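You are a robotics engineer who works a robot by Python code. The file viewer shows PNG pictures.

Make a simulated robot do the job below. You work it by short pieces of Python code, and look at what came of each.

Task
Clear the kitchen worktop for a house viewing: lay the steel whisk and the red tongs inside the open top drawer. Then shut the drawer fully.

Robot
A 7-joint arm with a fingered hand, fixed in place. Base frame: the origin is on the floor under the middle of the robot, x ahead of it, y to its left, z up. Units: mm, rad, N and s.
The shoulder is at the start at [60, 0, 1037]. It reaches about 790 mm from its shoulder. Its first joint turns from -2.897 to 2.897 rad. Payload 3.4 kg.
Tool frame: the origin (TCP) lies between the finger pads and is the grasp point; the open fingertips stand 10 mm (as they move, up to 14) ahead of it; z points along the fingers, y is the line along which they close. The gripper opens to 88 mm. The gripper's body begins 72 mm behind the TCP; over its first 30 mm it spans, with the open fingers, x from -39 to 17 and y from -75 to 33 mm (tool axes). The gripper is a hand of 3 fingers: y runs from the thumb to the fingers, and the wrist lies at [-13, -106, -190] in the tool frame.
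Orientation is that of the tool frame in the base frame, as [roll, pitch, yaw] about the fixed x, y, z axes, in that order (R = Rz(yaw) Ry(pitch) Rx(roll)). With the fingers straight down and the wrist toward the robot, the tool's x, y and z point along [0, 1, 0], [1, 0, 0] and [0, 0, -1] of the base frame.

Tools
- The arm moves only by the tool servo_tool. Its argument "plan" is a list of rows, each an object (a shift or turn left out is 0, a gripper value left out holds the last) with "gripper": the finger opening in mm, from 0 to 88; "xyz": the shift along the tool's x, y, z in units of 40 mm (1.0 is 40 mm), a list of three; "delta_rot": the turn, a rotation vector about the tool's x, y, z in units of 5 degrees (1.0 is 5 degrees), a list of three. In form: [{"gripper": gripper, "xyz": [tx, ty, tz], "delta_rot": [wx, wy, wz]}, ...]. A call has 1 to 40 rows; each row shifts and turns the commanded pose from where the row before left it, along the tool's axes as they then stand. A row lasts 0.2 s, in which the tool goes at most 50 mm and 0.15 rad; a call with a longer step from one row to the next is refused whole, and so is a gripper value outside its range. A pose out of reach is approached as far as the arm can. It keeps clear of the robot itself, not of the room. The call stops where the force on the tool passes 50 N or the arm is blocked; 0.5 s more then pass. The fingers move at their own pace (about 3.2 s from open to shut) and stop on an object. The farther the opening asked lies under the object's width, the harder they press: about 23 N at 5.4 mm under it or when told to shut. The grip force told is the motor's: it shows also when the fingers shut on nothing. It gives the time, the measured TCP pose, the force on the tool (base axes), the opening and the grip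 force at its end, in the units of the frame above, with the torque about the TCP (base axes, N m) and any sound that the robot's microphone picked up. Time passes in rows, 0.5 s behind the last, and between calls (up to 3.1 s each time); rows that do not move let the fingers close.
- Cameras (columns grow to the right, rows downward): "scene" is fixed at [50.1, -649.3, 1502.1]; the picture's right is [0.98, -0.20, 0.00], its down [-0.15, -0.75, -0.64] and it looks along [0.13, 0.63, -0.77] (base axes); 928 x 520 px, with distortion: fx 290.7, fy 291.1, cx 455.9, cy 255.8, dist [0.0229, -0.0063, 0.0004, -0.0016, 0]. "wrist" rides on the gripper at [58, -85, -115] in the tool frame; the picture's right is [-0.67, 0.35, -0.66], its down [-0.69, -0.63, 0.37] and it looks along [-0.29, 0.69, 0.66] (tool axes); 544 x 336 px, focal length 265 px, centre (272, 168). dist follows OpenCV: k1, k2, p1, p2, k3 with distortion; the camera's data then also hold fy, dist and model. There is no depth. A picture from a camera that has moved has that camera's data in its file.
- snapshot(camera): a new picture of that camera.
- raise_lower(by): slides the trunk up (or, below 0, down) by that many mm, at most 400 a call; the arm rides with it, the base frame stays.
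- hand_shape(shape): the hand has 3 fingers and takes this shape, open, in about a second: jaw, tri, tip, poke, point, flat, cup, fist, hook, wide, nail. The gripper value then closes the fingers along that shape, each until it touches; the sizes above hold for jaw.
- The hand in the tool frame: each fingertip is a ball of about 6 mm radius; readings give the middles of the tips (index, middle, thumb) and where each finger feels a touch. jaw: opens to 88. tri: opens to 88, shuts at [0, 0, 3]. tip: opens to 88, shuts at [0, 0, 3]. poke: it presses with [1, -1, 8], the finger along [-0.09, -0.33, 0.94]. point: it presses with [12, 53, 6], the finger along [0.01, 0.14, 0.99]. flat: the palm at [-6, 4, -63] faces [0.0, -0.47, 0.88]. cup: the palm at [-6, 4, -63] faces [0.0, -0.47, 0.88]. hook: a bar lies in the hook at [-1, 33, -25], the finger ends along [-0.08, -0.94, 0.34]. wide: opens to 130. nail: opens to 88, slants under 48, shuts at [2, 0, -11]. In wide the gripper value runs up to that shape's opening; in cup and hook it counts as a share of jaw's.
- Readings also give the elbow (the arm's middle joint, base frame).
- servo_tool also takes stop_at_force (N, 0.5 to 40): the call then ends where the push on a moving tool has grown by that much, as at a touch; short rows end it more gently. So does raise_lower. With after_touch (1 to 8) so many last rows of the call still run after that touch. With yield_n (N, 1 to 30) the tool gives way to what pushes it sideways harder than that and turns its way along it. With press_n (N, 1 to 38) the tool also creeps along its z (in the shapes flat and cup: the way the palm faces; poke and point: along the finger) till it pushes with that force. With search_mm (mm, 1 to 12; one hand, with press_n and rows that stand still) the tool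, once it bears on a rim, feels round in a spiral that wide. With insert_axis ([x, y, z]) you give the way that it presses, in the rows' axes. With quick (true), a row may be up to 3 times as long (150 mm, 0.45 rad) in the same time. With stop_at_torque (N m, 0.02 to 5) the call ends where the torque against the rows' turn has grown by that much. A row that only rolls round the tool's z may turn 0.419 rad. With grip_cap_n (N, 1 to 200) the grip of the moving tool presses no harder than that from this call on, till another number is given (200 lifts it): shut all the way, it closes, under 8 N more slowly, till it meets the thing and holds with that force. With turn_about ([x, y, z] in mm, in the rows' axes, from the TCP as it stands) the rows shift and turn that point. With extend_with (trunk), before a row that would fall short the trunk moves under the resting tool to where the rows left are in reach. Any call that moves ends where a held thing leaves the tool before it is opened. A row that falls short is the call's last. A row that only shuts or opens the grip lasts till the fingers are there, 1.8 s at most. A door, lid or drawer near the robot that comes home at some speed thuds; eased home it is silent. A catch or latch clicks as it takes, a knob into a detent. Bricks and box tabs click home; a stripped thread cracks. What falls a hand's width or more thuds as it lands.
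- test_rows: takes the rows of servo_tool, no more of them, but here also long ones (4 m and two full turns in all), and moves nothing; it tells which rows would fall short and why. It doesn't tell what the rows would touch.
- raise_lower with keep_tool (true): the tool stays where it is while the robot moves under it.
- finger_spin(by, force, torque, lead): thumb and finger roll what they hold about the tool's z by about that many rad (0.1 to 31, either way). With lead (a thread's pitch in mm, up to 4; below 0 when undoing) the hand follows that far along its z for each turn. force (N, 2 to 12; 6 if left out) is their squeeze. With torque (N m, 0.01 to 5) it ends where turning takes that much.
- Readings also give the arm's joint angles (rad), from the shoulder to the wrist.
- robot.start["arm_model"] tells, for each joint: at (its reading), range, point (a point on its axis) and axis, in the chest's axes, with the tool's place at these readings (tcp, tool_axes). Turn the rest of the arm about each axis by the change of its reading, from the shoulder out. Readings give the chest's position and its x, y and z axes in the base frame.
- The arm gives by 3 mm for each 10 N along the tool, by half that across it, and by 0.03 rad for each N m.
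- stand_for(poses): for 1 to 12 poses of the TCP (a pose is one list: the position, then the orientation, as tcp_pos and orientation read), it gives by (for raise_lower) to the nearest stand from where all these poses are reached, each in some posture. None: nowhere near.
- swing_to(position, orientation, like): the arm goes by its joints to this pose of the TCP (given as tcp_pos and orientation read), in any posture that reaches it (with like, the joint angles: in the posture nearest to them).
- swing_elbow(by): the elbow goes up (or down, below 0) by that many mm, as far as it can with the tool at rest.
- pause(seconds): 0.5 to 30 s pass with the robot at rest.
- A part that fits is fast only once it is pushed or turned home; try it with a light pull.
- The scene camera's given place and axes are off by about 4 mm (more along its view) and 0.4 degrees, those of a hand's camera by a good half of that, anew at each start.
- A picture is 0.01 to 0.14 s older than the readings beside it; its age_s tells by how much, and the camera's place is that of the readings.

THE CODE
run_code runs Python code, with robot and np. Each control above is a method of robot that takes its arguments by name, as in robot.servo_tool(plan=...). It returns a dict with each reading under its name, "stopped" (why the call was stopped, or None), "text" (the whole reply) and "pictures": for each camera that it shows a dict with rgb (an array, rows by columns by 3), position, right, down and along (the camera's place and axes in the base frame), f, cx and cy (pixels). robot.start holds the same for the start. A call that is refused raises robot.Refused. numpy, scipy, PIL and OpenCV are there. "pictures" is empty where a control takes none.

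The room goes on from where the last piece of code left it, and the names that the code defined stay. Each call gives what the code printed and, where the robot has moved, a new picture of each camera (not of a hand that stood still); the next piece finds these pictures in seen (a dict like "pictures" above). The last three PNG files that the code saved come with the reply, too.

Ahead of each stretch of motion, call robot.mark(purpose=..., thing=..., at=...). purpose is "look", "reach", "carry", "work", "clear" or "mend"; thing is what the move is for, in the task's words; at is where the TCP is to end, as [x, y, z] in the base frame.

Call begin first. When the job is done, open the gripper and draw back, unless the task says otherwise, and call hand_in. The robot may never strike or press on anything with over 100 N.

Request:
begin()

```text
The code runs in /workdir/runs/start0.
time: 0.0
tcp_pos: [384.7, -119.9, 1175.4]
orientation: [-3.141, 0.001, 1.571]
wrist_force: [-1.2, -0.9, 0.4]
ft_torque: [0.01, -0.01, -0.02]
width: 87.4
gripper_force: 0.2
shape: jaw
fingertips: [[4.6, 48.9, 1.9], [-9.5, 50.2, 3.1], [0.4, -49.6, 0.9]]
joint angles: [-0.023, -0.354, -0.408, 1.77, 0.113, 1.101, -0.426]
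elbow: [-1.6, -17.1, 1292.3]
trunk travel left (down, up): [-510.0, 80.0]
chest position: [-0.8, 0.5, 1036.2]
chest axes: [[1.0, -0.0002, 0.0007], [0.0002, 1.0, -0.0003], [-0.0007, 0.0003, 1.0]]
at 0 s; pictures: scene, wrist
```

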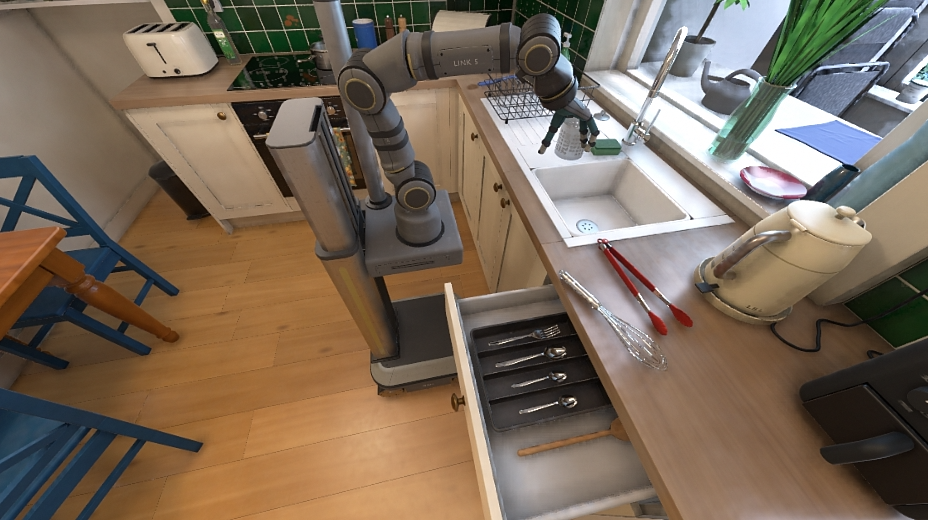

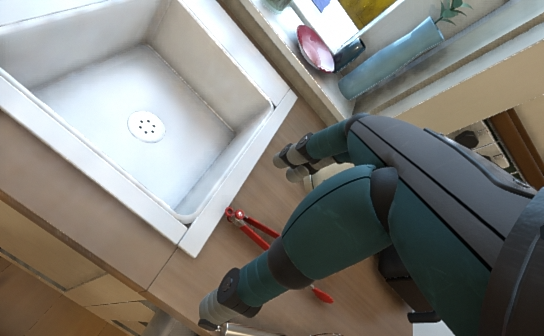

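```python
import numpy as np, cv2, pprint
from PIL import Image
s=robot.start
for k,v in s.items():
    if k!='pictures': print(k, v)
for c,p in s['pictures'].items():
    print(c,{k:v for k,v in p.items() if k!='rgb'})
im=s['pictures']['scene']['rgb']
def crop(im,x0,y0,x1,y1,sc,name):
    c=cv2.resize(np.ascontiguousarray(im[y0:y1,x0:x1]),None,fx=sc,fy=sc,interpolation=cv2.INTER_CUBIC)
    Image.fromarray(c).save(name)
crop(im,420,220,760,520,4,'a.png')
crop(im,540,225,720,385,7,'b.png')
crop(s['pictures']['wrist']['rgb'],0,0,544,336,2.5,'c.png')
```

```text
stopped None
text time: 0.0
tcp_pos: [384.7, -119.9, 1175.4]
orientation: [-3.141, 0.001, 1.571]
wrist_force: [-1.2, -0.9, 0.4]
ft_torque: [0.01, -0.01, -0.02]
width: 87.4
gripper_force: 0.2
shape: jaw
fingertips: [[4.6, 48.9, 1.9], [-9.5, 50.2, 3.1], [0.4, -49.6, 0.9]]
joint angles: [-0.023, -0.354, -0.408, 1.77, 0.113, 1.101, -0.426]
elbow: [-1.6, -17.1, 1292.3]
trunk travel left (down, up): [-510.0, 80.0]
chest position: [-0.8, 0.5, 1036.2]
chest axes: [[1.0, -0.0002, 0.0007], [0.0002, 1.0, -0.0003], [-0.0007, 0.0003, 1.0]]
time 0.0
tcp_pos [384.7, -119.9, 1175.4]
orientation [-3.141, 0.001, 1.571]
wrist_force [-1.2, -0.9, 0.4]
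ft_torque [0.01, -0.01, -0.02]
width 87.4
gripper_force 0.2
shape jaw
fingertips [[4.6, 48.9, 1.9], [-9.5, 50.2, 3.1], [0.4, -49.6, 0.9]]
joint angles [-0.023, -0.354, -0.408, 1.77, 0.113, 1.101, -0.426]
elbow [-1.6, -17.1, 1292.3]
trunk travel left (down, up) [-510.0, 80.0]
chest position [-0.8, 0.5, 1036.2]
chest axes [[1.0, -0.0002, 0.0007], [0.0002, 1.0, -0.0003], [-0.0007, 0.0003, 1.0]]
arm_model {'at': [-0.02251, -0.35483, -0.40771, 1.76976, 0.11362, 1.10113, -0.42516], 'range': [[-2.86234, 2.86234], [-1.46608, 2.05949], [-2.56563, 2.56563], [0.03491, 2.56563], [-2.86234, 2.86234], [-2.00713, 2.00713], [-3.00197, 3.00197]], 'point': [[60.6, -0.3, -153.2], [60.8, -0.4, 0.3], [33.7, -1.0, 73.6], [0.3, -15.4, 255.4], [86.1, -54.8, 301.7], [280.6, -132.5, 328.4], [322.7, -132.5, 272.5]], 'axis': [[-0.0007, 0.0003, -1.0], [-0.0226, 0.9997, 0.0004], [-0.3467, -0.0082, 0.9379], [0.3511, 0.9261, 0.1379], [0.9211, -0.368, 0.1266], [0.3298, 0.9108, 0.2484], [0.6013, 0.0002, -0.799]], 'slides': [False, False, False, False, False, False, False], 'tcp': [386.4, -119.8, 138.5], 'tool_axes': [[0.0002, 1.0, 0.0004], [1.0, -0.0002, -0.0006], [-0.0006, 0.0004, -1.0]]}
scene {'position': array([  50.1, -649.3, 1502.1]), 'right': array([ 0.9806, -0.196 ,  0.    ]), 'down': array([-0.1503, -0.7522, -0.6415]), 'along': array([ 0.1257,  0.6291, -0.7671]), 'f': 290.7, 'cx': 455.9, 'cy': 255.8, 'fy': 291.1, 'dist': array([ 0.0229, -0.0063,  0.0004, -0.0016,  0.    ]), 'model': 'radial', 'age_s': 0.091}
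wrist {'position': array([ 299.8,  -61.2, 1289.8]), 'right': array([ 0.3485, -0.6687,  0.6567]), 'down': array([-0.6281, -0.6867, -0.3659]), 'along': array([ 0.6958, -0.2849, -0.6594]), 'f': 264.9, 'cx': 272.0, 'cy': 168.0, 'age_s': 0.027}
at 0 s; pictures: a.png, b.png, c.png
```

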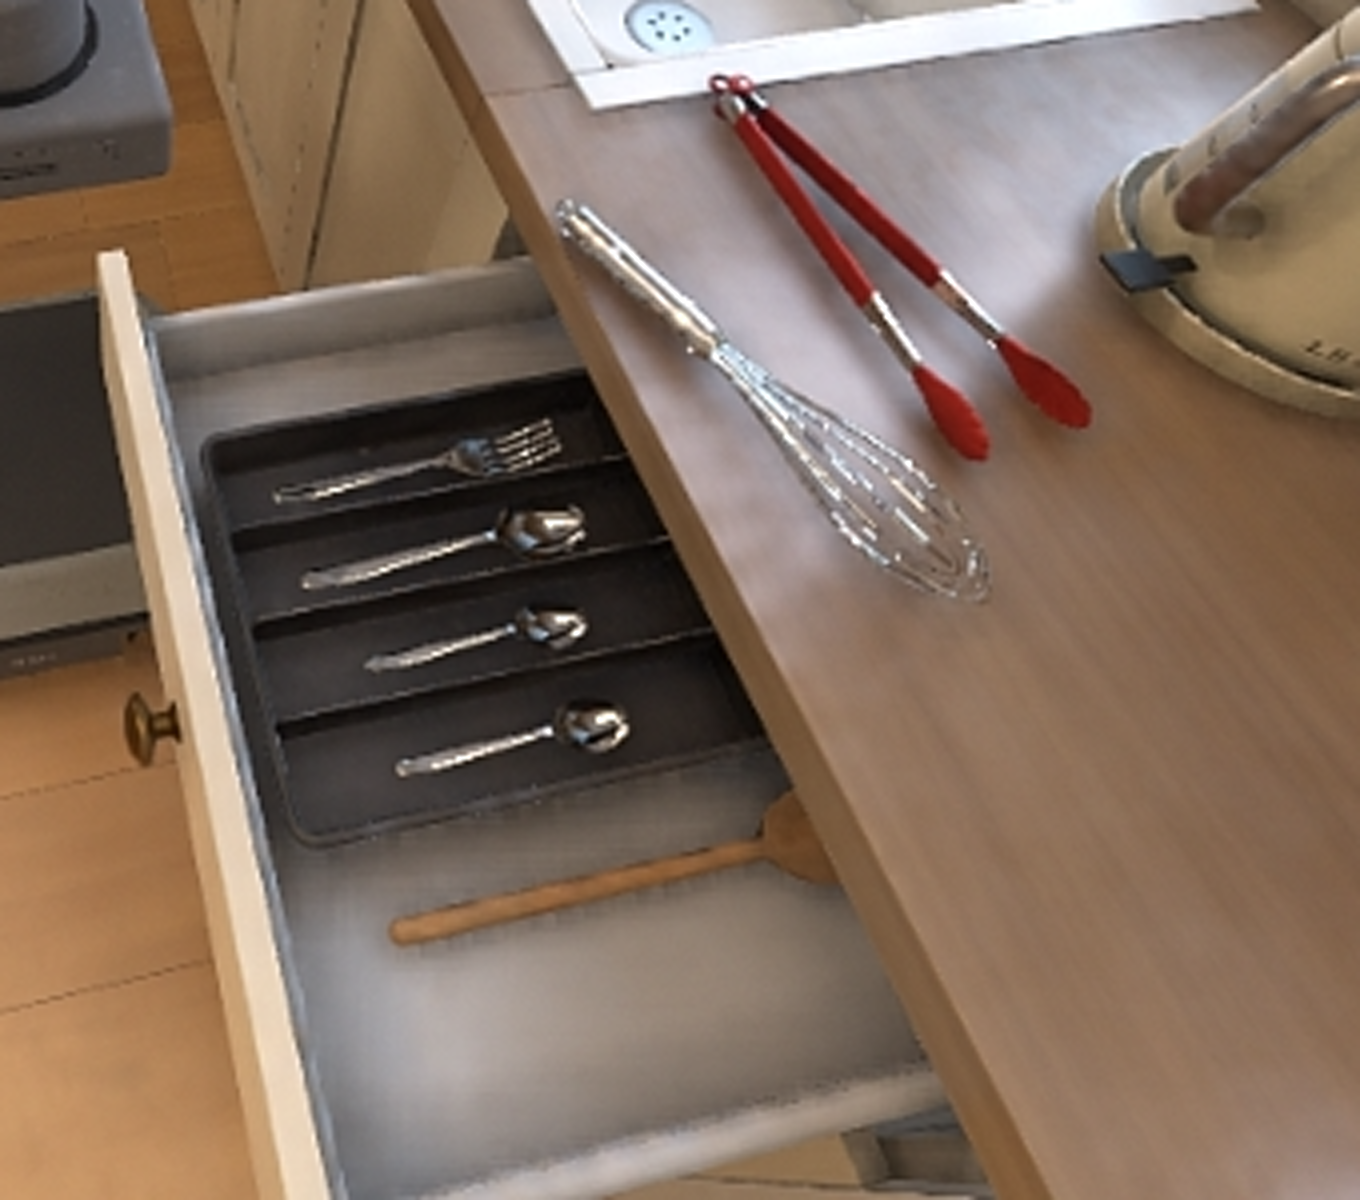

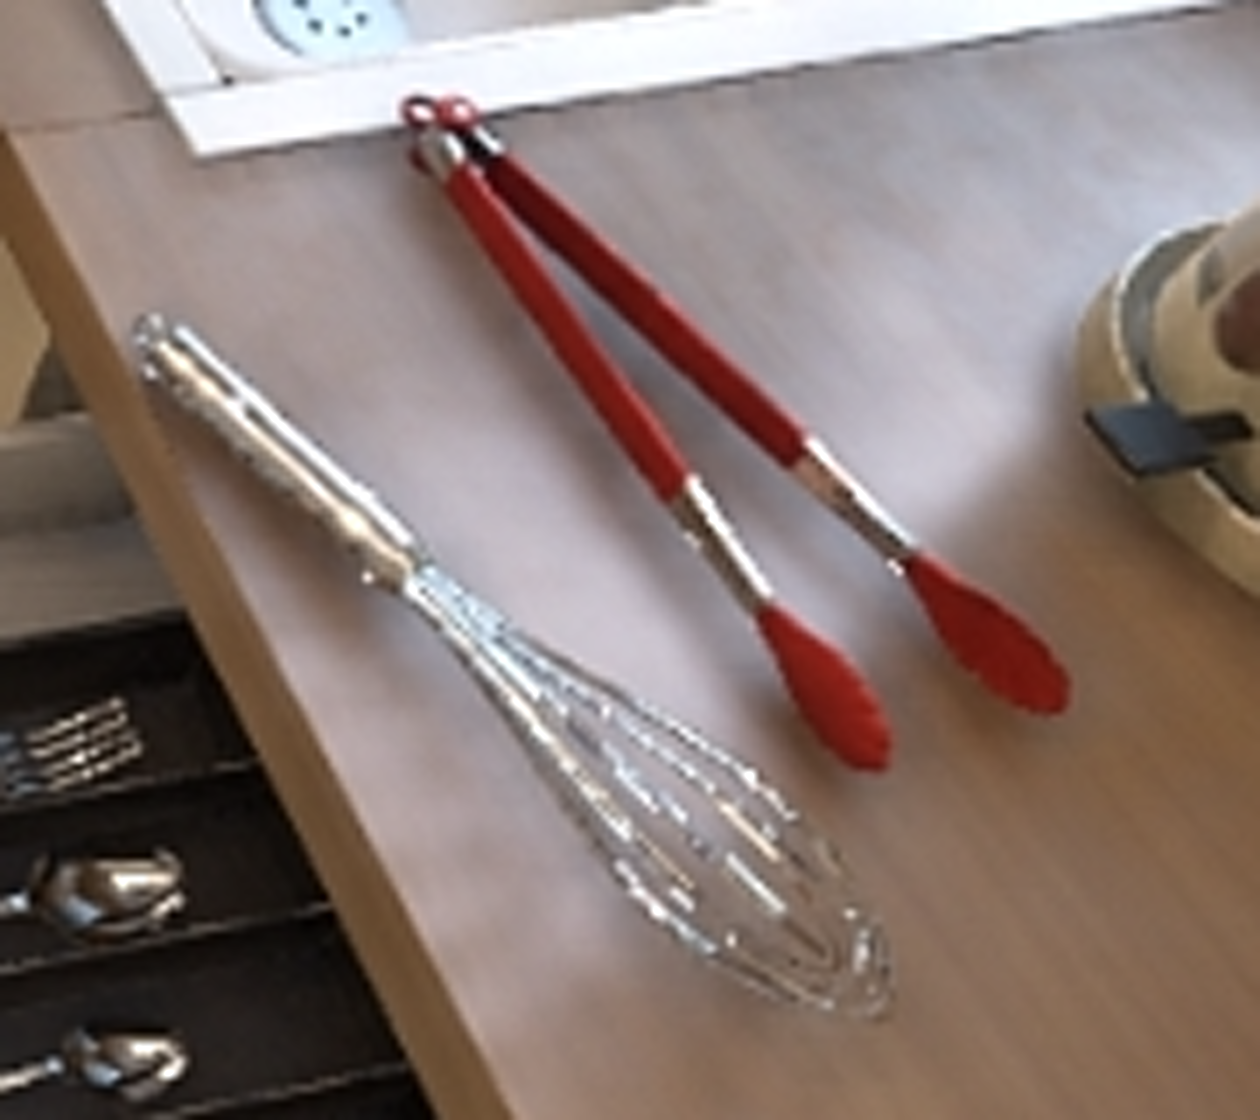

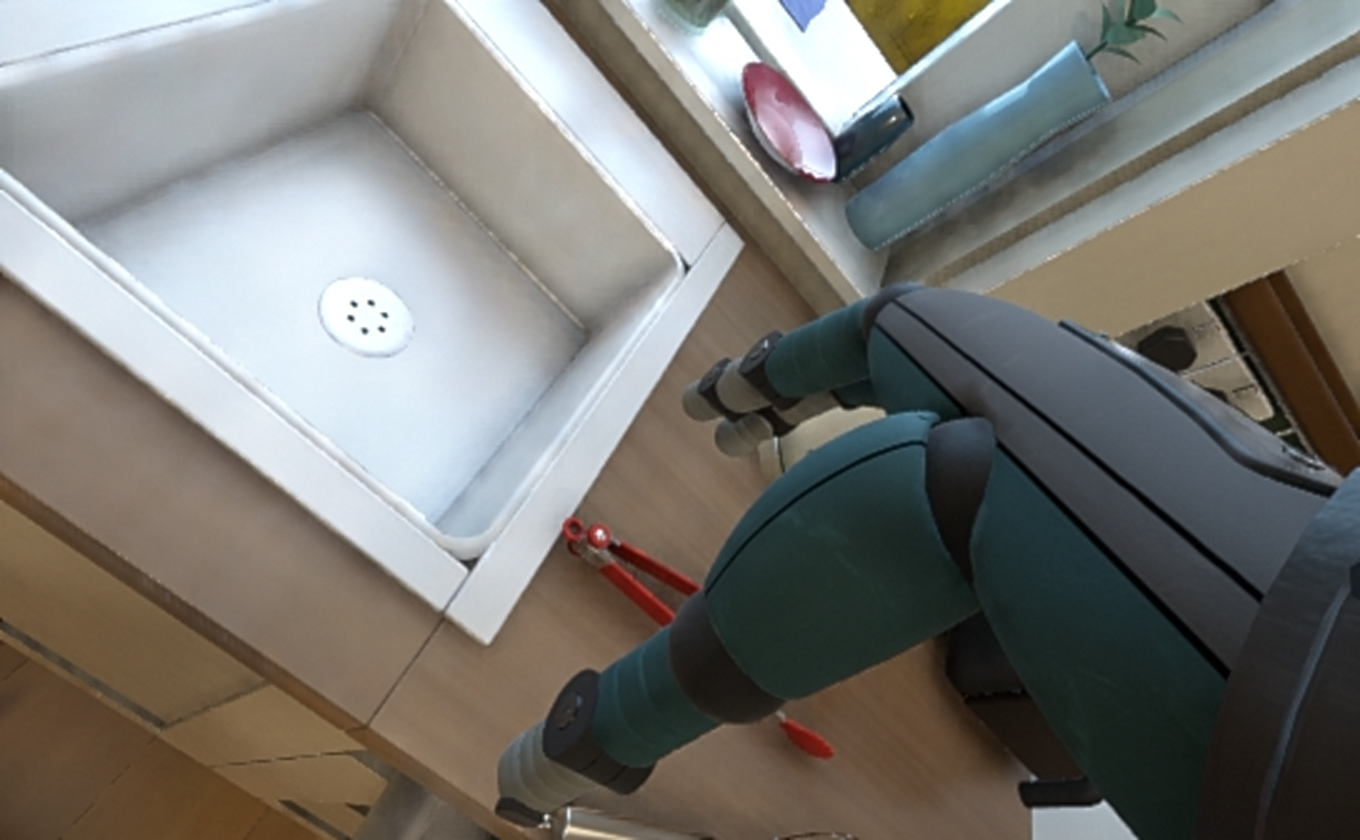

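```python
from scipy.spatial.transform import Rotation as Rot
def ray(p,u,v):
    fy=p.get('fy',p['f'])
    K=np.array([[p['f'],0,p['cx']],[0,fy,p['cy']],[0,0,1.]])
    if p.get('dist') is not None:
        x,y=cv2.undistortPoints(np.array([[[u,v]]],float),K,np.array(p['dist'],float))[0,0]
    else: x,y=(u-p['cx'])/p['f'],(v-p['cy'])/fy
    d=np.array(p['right'])*x+np.array(p['down'])*y+np.array(p['along'])
    return np.array(p['position'],float),d/np.linalg.norm(d)
def onz(p,u,v,z):
    o,d=ray(p,u,v); return o+d*(z-o[2])/d[2]
def onax(p,u,v,ax,val):
    o,d=ray(p,u,v); return o+d*(val-o[ax])/d[ax]
def tri(*obs):
    A=np.zeros((3,3));b=np.zeros(3);rs=[]
    for p,u,v in obs:
        o,d=ray(p,u,v);M=np.eye(3)-np.outer(d,d);A+=M;b+=M@o;rs.append((o,M))
    X=np.linalg.solve(A,b)
    return X.round(1),[round(float(np.linalg.norm(M@(X-o))),1) for o,M in rs]
def proj(p,X):
    X=np.atleast_2d(np.array(X,float))-p['position']
    c=np.stack([X@p['right'],X@p['down'],X@p['along']],1)
    fy=p.get('fy',p['f'])
    K=np.array([[p['f'],0,p['cx']],[0,fy,p['cy']],[0,0,1.]])
    d=np.array(p['dist'],float) if p.get('dist') is not None else np.zeros(5)
    return cv2.projectPoints(c,np.zeros(3),np.zeros(3),K,d)[0][:,0]
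def un(x,y,x0,y0,sc): return (x0+(x+.5)/sc-.5, y0+(y+.5)/sc-.5)
S0=s['pictures']['scene'];W0=s['pictures']['wrist']
A=lambda x,y:un(x,y,420,220,4);B=lambda x,y:un(x,y,540,225,7);C=lambda x,y:un(x,y,0,0,2.5)
np.set_printoptions(suppress=True,precision=3)
print('sink corner',tri((S0,*B(197,157)),(W0,*C(487,645))))
print('sink far',tri((S0,*A(1258,9)),(W0,*C(744,243))))
print('hole',tri((S0,*B(228,80)),(W0,*C(470,565))))
print('seam edge',tri((S0,*B(5,131)),(W0,*C(367,726))))
print('ring',tri((S0,*B(421,111)),(W0,*C(573,528))))
print('pin',tri((S0,*B(458,110)),(W0,*C(598,537))))
print('tip',tri((S0,*B(880,765)),(W0,*C(832,755))))
print('drain',tri((S0,*A(668,27)),(W0,*C(366,316))))
print('whisk end',tri((S0,*B(165,350)),(W0,*C(562,825))))
```

```text
sink corner (array([ 452.5, -189. ,  904.9]), [2.2, 2.2])
sink far (array([ 984.1, -187.6,  904. ]), [5.1, 5.1])
hole (array([ 484., -152.,  904.]), [1.7, 1.7])
seam edge (array([ 384.7, -159. ,  902.7]), [3.0, 3.0])
ring (array([ 543.8, -191.6,  915.3]), [0.2, 0.2])
pin (array([ 543.9, -205.6,  929.8]), [1.6, 1.6])
tip (array([ 537.5, -471. ,  925.3]), [2.6, 2.6])
drain (array([683.6,  24.8, 734.4]), [1.0, 1.0])
whisk end (array([ 394.7, -280.3,  915.7]), [1.5, 1.5])
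at 0 s; pictures: none, as the robot has not moved
```

```python
def ortho(p,z,x0,x1,y0,y1,sc,name,step=50):
    xs=np.arange(x0,x1,1/sc);ys=np.arange(y1,y0,-1/sc)
    XX,YY=np.meshgrid(xs,ys)
    P=np.stack([XX.ravel(),YY.ravel(),np.full(XX.size,z)],1)-p['position']
    a=P@p['right'];b=P@p['down'];c=P@p['along'];x=a/c;y=b/c
    if p.get('dist') is not None:
        k1,k2,p1,p2,k3=p['dist'];r2=x*x+y*y;rad=1+k1*r2+k2*r2*r2
        x,y=x*rad+2*p1*x*y+p2*(r2+2*x*x),y*rad+p1*(r2+2*y*y)+2*p2*x*y
    u=x*p['f']+p['cx'];v=y*p.get('fy',p['f'])+p['cy'];u[c<=0]=-1
    o=cv2.remap(np.ascontiguousarray(p['rgb']),u.reshape(XX.shape).astype('f4'),v.reshape(XX.shape).astype('f4'),cv2.INTER_CUBIC)
    g=o.copy()
    for x in range(int(np.ceil(x0/step)*step),x1,step):
        cv2.line(g,(int((x-x0)*sc),0),(int((x-x0)*sc),o.shape[0]),(0,255,255),1)
    for y in range(int(np.ceil(y0/step)*step),y1,step):
        cv2.line(g,(0,int((y1-y)*sc)),(o.shape[1],int((y1-y)*sc)),(0,255,255),1)
    o=cv2.addWeighted(o,.75,g,.25,0)
    for x in range(int(np.ceil(x0/step)*step),x1,step): cv2.putText(o,str(x),(int((x-x0)*sc)+2,12),0,.45,(255,255,0),1)
    for y in range(int(np.ceil(y0/step)*step),y1,step): cv2.putText(o,str(y),(2,int((y1-y)*sc)-2),0,.45,(255,255,0),1)
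    Image.fromarray(o).save(name)
ortho(S0,915,330,750,-600,-150,2.5,'a.png')
for nm,pt in dict(e1=A(487,95),e2=A(700,535),e3=A(1035,1200)).items(): print(nm,onz(S0,*pt,902))
for nm,pt in dict(l1=A(407,0),l2=A(590,372),l3=A(790,780),l4=A(995,1200)).items(): print(nm,onax(S0,*pt,0,385))
for z in (860,850,840):
  for nm,pt in dict(f1=A(98,255),f2=A(124,251),f3=A(285,1200),f4=A(330,1200)).items(): print(z,nm,onz(S0,*pt,z))
crop(S0['rgb'],430,270,590,360,8,'b.png')
crop(S0['rgb'],440,380,700,520,5,'c.png')
```

```text
e1 [ 391.062 -159.63   902.   ]
e2 [ 381.371 -474.679  902.   ]
e3 [ 378.132 -733.664  902.   ]
l1 [385.    -27.169 871.697]
l2 [ 385.    -359.154  867.695]
l3 [ 385.    -583.254  863.47 ]
l4 [ 385.    -736.41   860.324]
860 f1 [ 105.778 -210.435  860.   ]
860 f2 [ 123.367 -210.672  860.   ]
860 f3 [ 102.351 -680.906  860.   ]
860 f4 [ 120.282 -684.485  860.   ]
850 f1 [ 106.645 -203.6    850.   ]
850 f2 [ 124.508 -203.841  850.   ]
850 f3 [ 103.165 -681.399  850.   ]
850 f4 [ 121.375 -685.033  850.   ]
840 f1 [ 107.513 -196.765  840.   ]
840 f2 [ 125.649 -197.01   840.   ]
840 f3 [ 103.979 -681.891  840.   ]
840 f4 [ 122.468 -685.581  840.   ]
at 0 s; pictures: a.png, b.png, c.png
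```

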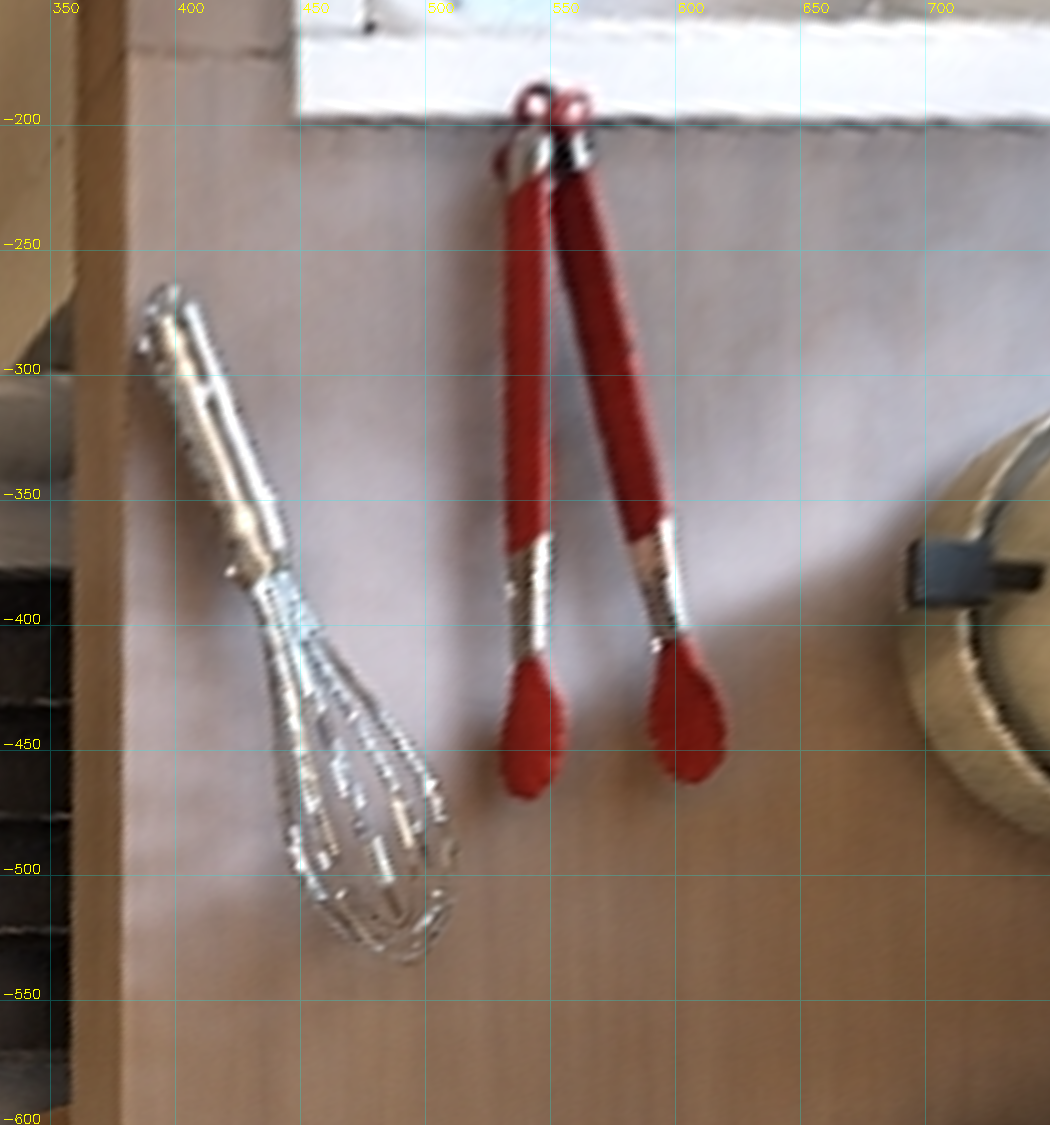

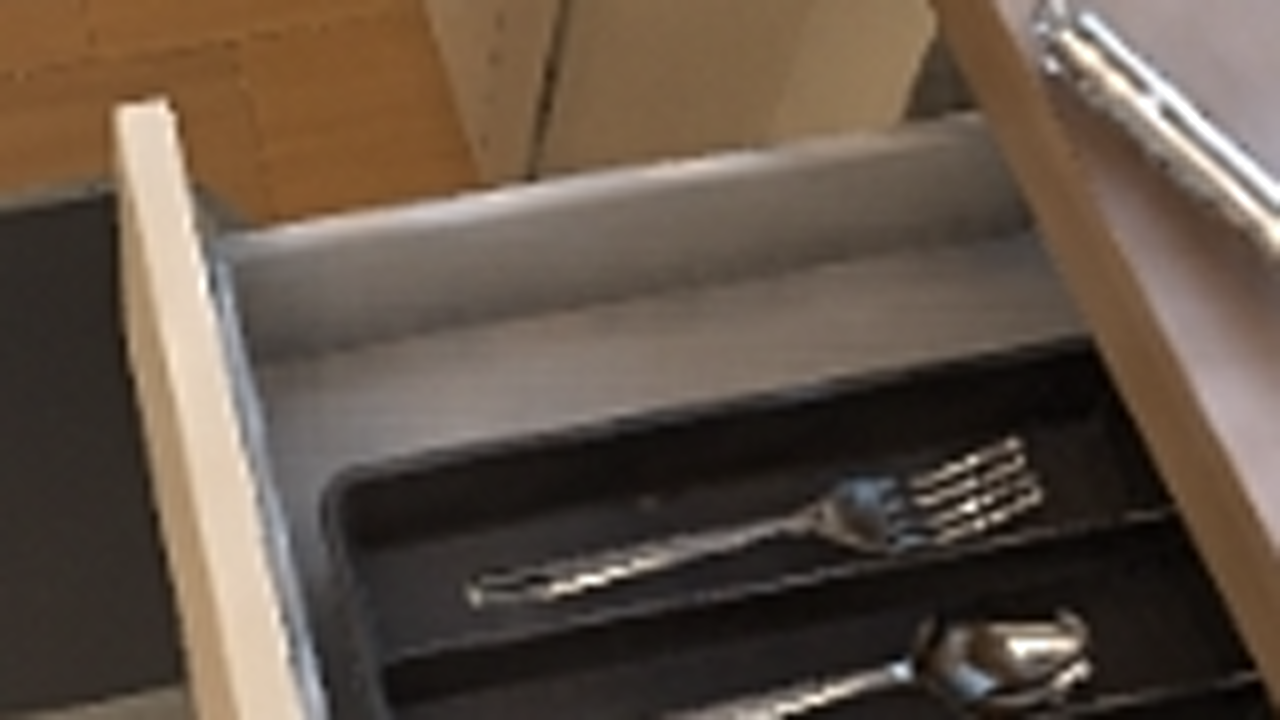

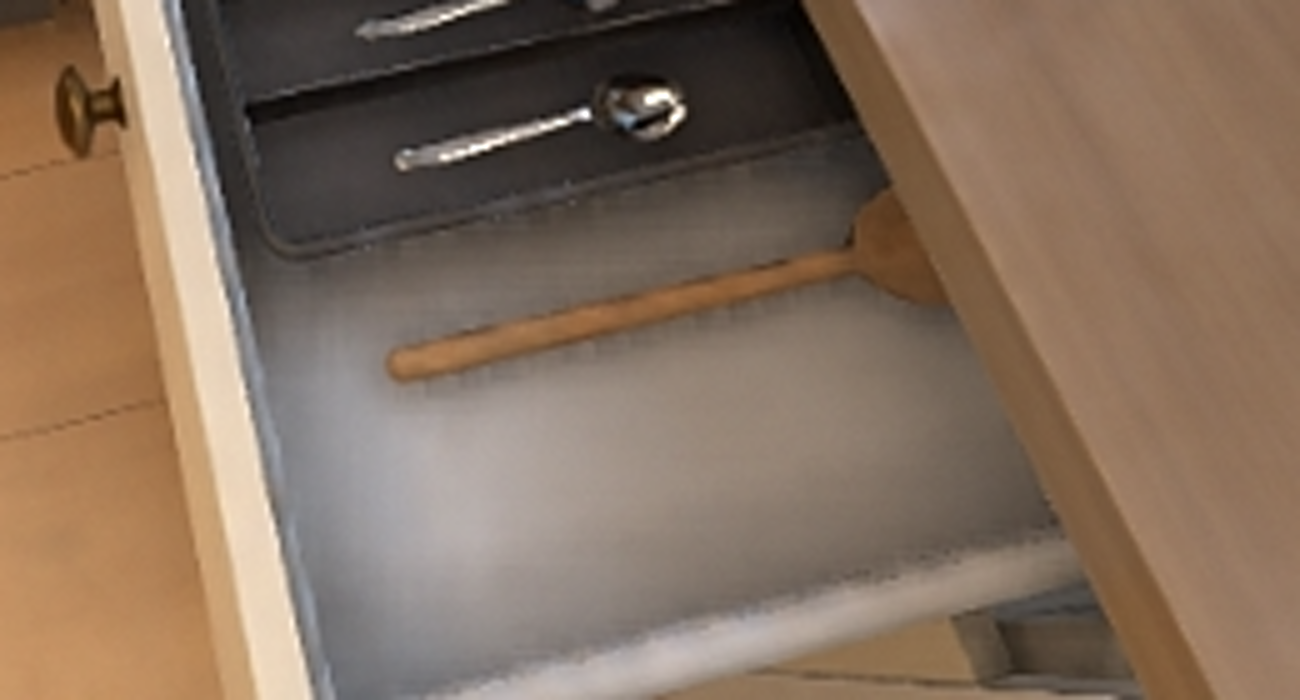

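```python
ortho(S0,760,50,520,-800,-100,1.8,'a.png')
D=lambda x,y:un(x,y,430,270,8);E=lambda x,y:un(x,y,440,380,5)
print('cab corner', onax(S0,*D(905,115),0,405),onax(S0,*D(940,35),0,405))
for x in (125,135,140):
  print(x,'walltop',onax(S0,*D(232,250),0,x),'floor corner',onax(S0,*D(258,368),0,x))
for y in (-225,-235,-245):
  print(y,'walltop',onax(S0,*D(232,250),1,y),onax(S0,*D(975,130),1,y),'floor',onax(S0,*D(258,368),1,y),onax(S0,*D(1030,228),1,y))
for z in (780,800,820):
  print(z,'near wall',onz(S0,*E(440,690),z),onz(S0,*E(1060,530),z),onz(S0,*E(1080,575),z))
print('knob',[onax(S0,*E(125,103),0,x) for x in (103,106)])
print('front lower',[onax(S0,*D(122,285),1,-210)])
crop(S0['rgb'],440,120,620,320,6,'b.png')
```

```text
cab corner [ 405.    -211.48   773.351] [ 405.    -212.895  826.022]
125 walltop [ 125.    -305.956  920.155] floor corner [ 125.    -342.279  916.136]
135 walltop [ 135.    -260.115  842.459] floor corner [ 135.    -301.288  837.903]
140 walltop [ 140.    -237.195  803.611] floor corner [ 140.    -280.793  798.787]
-225 walltop [ 142.66  -225.     782.941] [ 426.338 -225.     776.805] floor [ 153.611 -225.     692.303] [ 472.187 -225.     693.428]
-235 walltop [ 140.479 -235.     799.89 ] [ 417.471 -235.     793.899] floor [ 151.172 -235.     711.389] [ 462.239 -235.     712.487]
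-245 walltop [ 138.297 -245.     816.84 ] [ 408.604 -245.     810.993] floor [ 148.732 -245.     730.474] [ 452.291 -245.     731.546]
780 near wall [ 175.653 -695.365  780.   ] [ 427.031 -698.116  780.   ] [ 426.171 -711.509  780.   ]
800 near wall [ 172.175 -694.089  800.   ] [ 416.591 -696.764  800.   ] [ 415.755 -709.786  800.   ]
820 near wall [ 168.698 -692.813  820.   ] [ 406.151 -695.412  820.   ] [ 405.339 -708.063  820.   ]
knob [array([ 103.   , -484.877,  795.648]), array([ 106.   , -475.552,  755.585])]
front lower [array([ 104.386, -210.   ,  746.312])]
at 0 s; pictures: a.png, b.png
```

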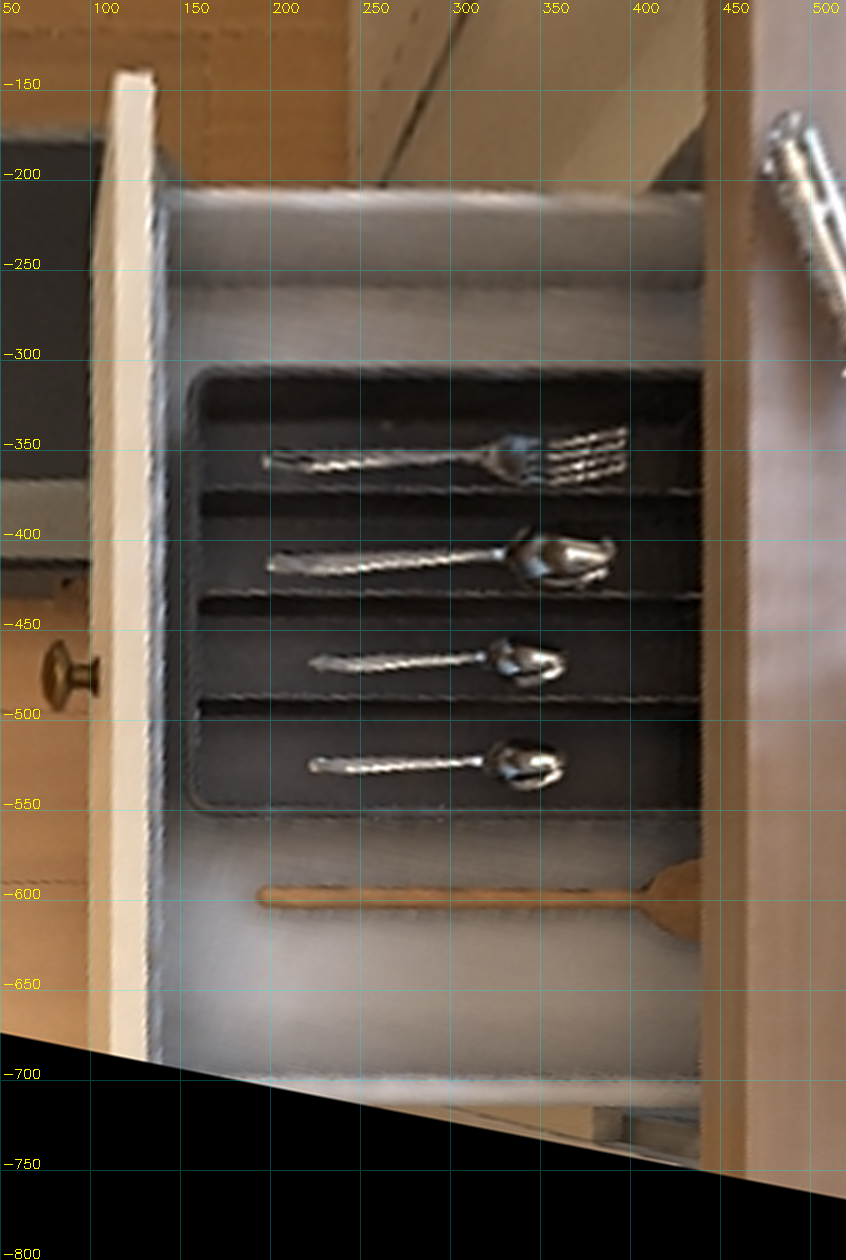

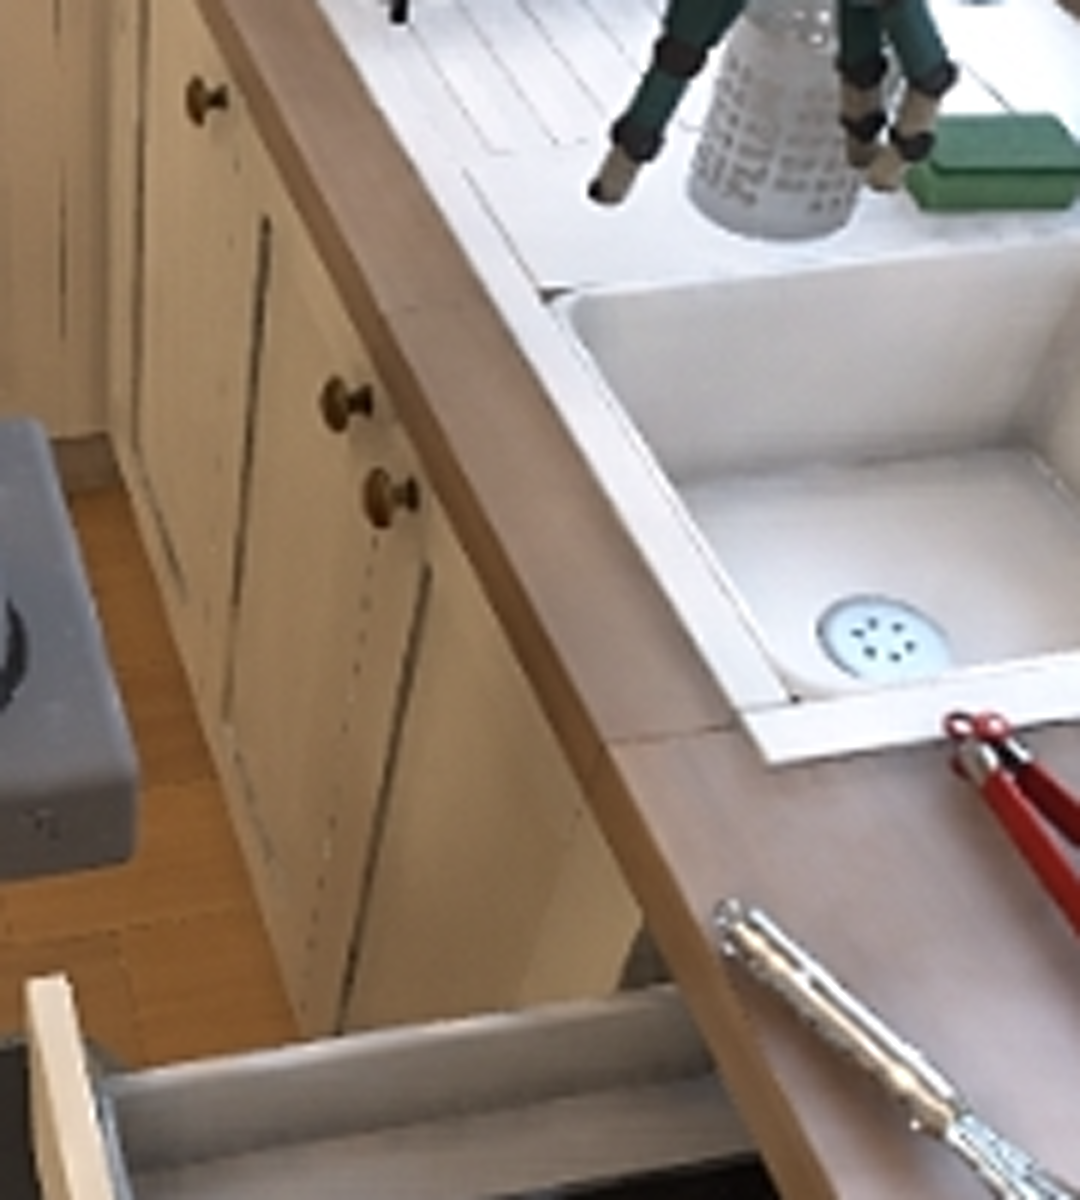

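```python
from scipy.spatial.transform import Slerp
from scipy.ndimage import gaussian_filter1d
last=s
def cur(): return np.array(last['tcp_pos'],float),Rot.from_euler('xyz',last['orientation'])
def Rd(yaw,ry=0,rx=0):
    # fingers down with that yaw, then turned about base x, base y (degrees)
    return Rot.from_euler('y',ry,degrees=True)*Rot.from_euler('x',rx,degrees=True)*Rot.from_euler('xyz',[180,0,yaw],degrees=True)
def path(wps,v=35,w=0.11,blend=0.06,start=None,grip=None,nmin=2):
    p0,R0=start if start else cur()
    P=np.array([p0]+[np.array(a[0],float) for a in wps]);Rs=Rot.concatenate([R0]+[a[1] for a in wps])
    d=[max(np.linalg.norm(P[i+1]-P[i])/v,(Rs[i].inv()*Rs[i+1]).magnitude()/w,1e-3) for i in range(len(P)-1)]
    T=np.r_[0,np.cumsum(d)];N=600;t=np.linspace(0,T[-1],N)
    Pd=np.stack([np.interp(t,T,P[:,k]) for k in range(3)],1)
    Q=Slerp(T,Rs)(np.clip(t,0,T[-1])).as_quat()
    for i in range(1,N):
        if Q[i]@Q[i-1]<0:Q[i]*=-1
    X=np.c_[Pd,Q]
    if len(wps)>1 and blend>0:
        Xe=np.r_[2*X[0]-X[:0:-1],X,2*X[-1]-X[-2::-1]]
        X=gaussian_filter1d(Xe,blend*N,axis=0)[N-1:2*N-1]
    n=max(nmin,int(np.ceil(T[-1]))+2)
    while True:
        sp=np.minimum(1,np.minimum(np.arange(1,n+1),np.arange(n,0,-1))/3.)
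        if sp.max()/sp.sum()*T[-1]<=1.0001:break
        n+=1
    u=np.cumsum(sp)/sp.sum()*(N-1)
    Xs=np.stack([np.interp(u,np.arange(N),X[:,k]) for k in range(7)],1)
    rows=[];p,R=p0,R0;poses=[]
    for x in Xs:
        Rn=Rot.from_quat(x[3:])
        r={'xyz':(R.inv().apply(x[:3]-p)/40).tolist(),'delta_rot':(np.degrees((R.inv()*Rn).as_rotvec())/5).tolist()}
        if grip is not None:r['gripper']=grip
        rows.append(r);p,R=x[:3],Rn;poses.append((p,R))
    path.poses=poses
    return rows
def run(rows,**k):
    global last
    last=robot.servo_tool(plan=rows,**k);print(last['text']);return last
gW=np.array([425,-362,917.])
r1=path([(gW+[0,0,75],Rd(108.5))],grip=50)
print(len(r1),robot.test_rows(plan=r1)['text'])
def longrows(wps,start=None):
    p,R=start if start else cur();rows=[]
    for pn,Rn in wps:
        pn=np.array(pn,float)
        rows.append({'xyz':(R.inv().apply(pn-p)/40).tolist(),'delta_rot':(np.degrees((R.inv()*Rn).as_rotvec())/5).tolist()});p,R=pn,Rn
    return rows
print(robot.test_rows(plan=longrows([(gW+[0,0,75],Rd(108.5)),(gW,Rd(108.5)),(gW+[0,0,60],Rd(108.5)),([190,-285,950],Rd(180,10)),([180,-285,860],Rd(180,18)),([245,-285,820],Rd(180,12)),([250,-285,765],Rd(180,0)),([250,-285,950],Rd(180,0)),([560,-320,990],Rd(96,0)),([560,-320,917],Rd(96,0)),([560,-320,990],Rd(96,0)),([250,-648,950],Rd(0,0)),([297,-648,762],Rd(0,-15))]))['text'])
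crop(S0['rgb'],490,10,630,180,7,'a.png')
```

```text
11 every row is in reach
fingertips at the last pose, as now bent (base frame): [[471.0, -341.0, 990.0], [476.0, -354.0, 989.0], [378.0, -377.0, 991.0]]
would fall short: row 12 (row 12: the arm is stretched; short by 5.0 mm and 0.017 rad; the last pose is in reach with the trunk moved by -50.0 mm; with extend_with the robot looks for a place from which the rows are in reach)
fingertips at the last pose, as now bent (base frame): [[303.0, -696.0, 760.0], [290.0, -697.0, 756.0], [298.0, -597.0, 760.0]]
at 0 s; pictures: scene, wrist, a.png
```

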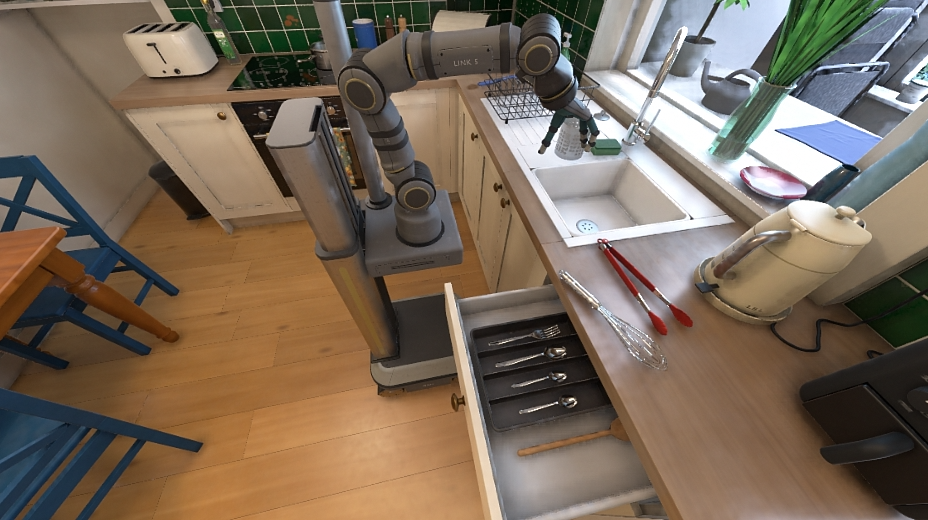

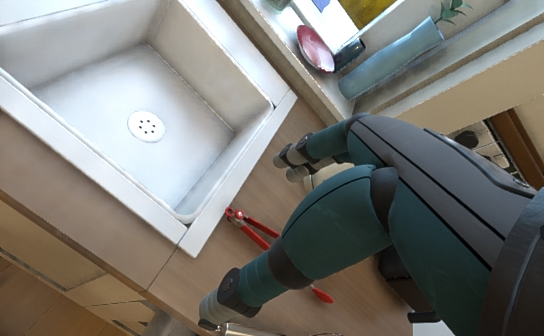

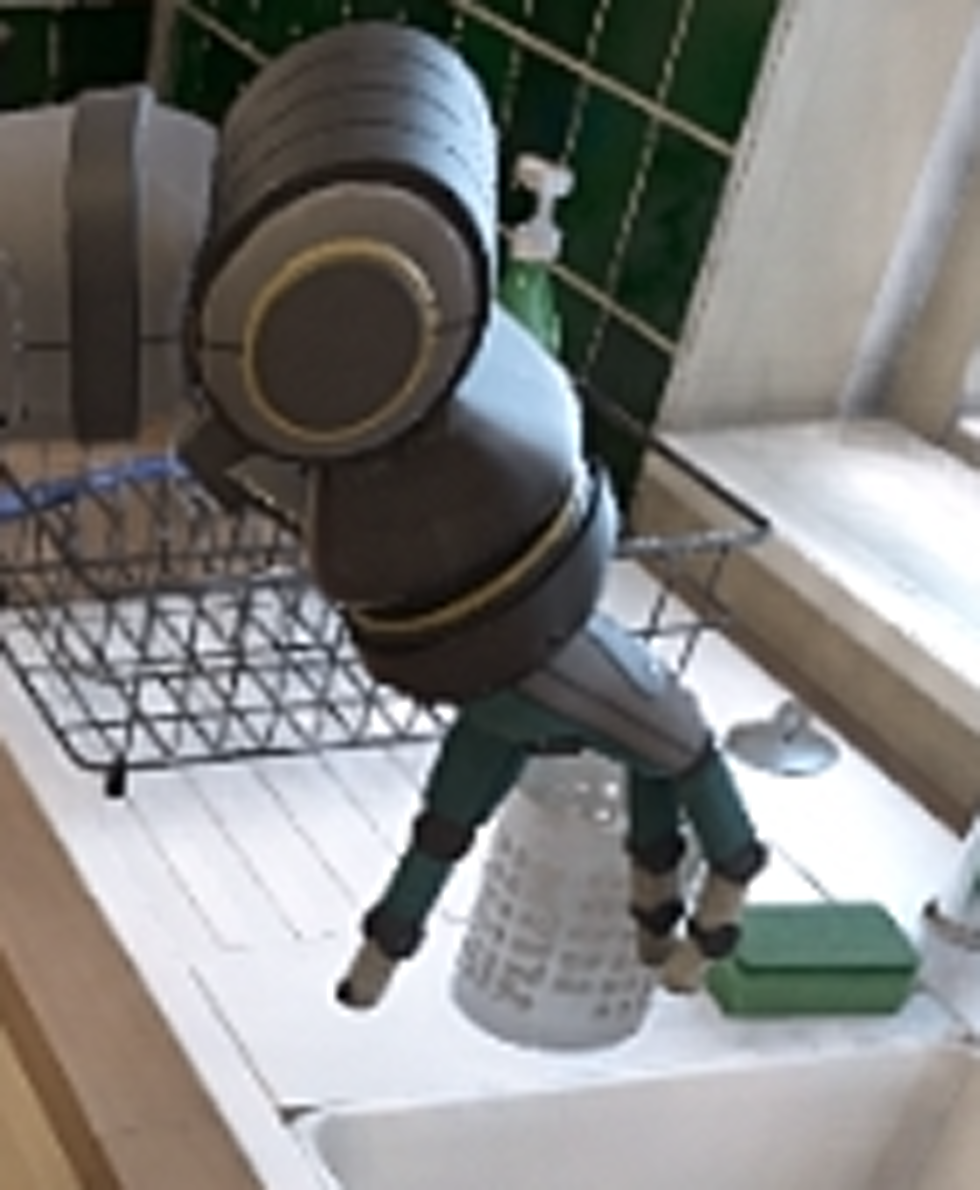

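```python
robot.mark(purpose='reach',thing='steel whisk',at=gW.tolist())
run(path([(gW+[0,0,70],Rd(108.5))],grip=55))
```

```text
time: 2.9
tcp_pos: [425.6, -360.7, 985.4]
orientation: [-3.139, -0.003, 1.894]
wrist_force: [-0.3, -0.4, 0.5]
ft_torque: [-0.03, -0.02, 0.04]
width: 56.1
gripper_force: 0.1
shape: jaw
fingertips: [[4.6, 34.1, 4.8], [-8.6, 34.1, 3.0], [0.3, -34.5, 3.0]]
joint angles: [0.539, 0.733, -0.733, 1.222, 1.133, 1.396, -1.691]
elbow: [212.0, -119.1, 1213.9]
joints allow a turn about the tool's z of: [2.967, -0.524]
trunk travel left (down, up): [-510.0, 80.0]
chest position: [-0.5, 0.0, 1037.1]
chest axes: [[1.0, 0.0, 0.0003], [0.0, 1.0, 0.0002], [-0.0003, -0.0002, 1.0]]
at 3 s; pictures: scene, wrist
```

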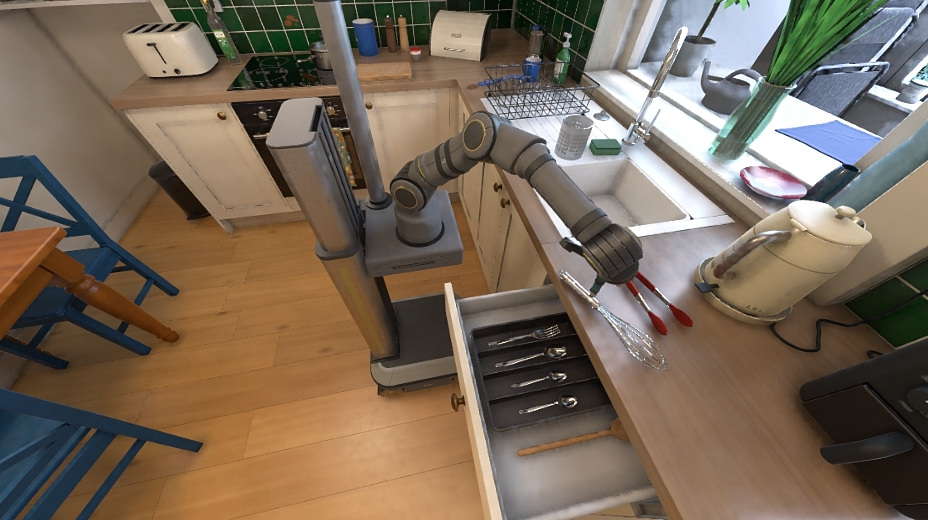

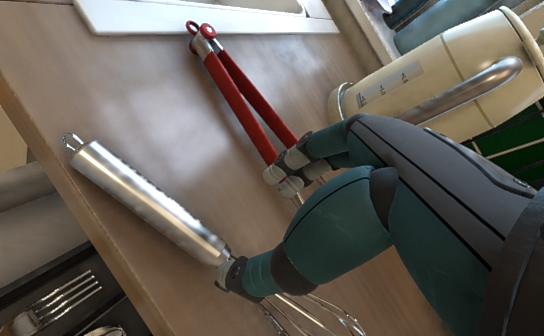

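```python
W1=seen['wrist'];S1=seen['scene']
crop(W1['rgb'],0,110,280,336,5,'a.png')
crop(W1['rgb'],60,0,360,220,4,'b.png')
ortho(W1,917,330,750,-600,-150,2.5,'c.png')
print(W1['position'])
```

```text
[ 326.3 -333.8 1101.1]
at 3 s; pictures: a.png, b.png, c.png
```

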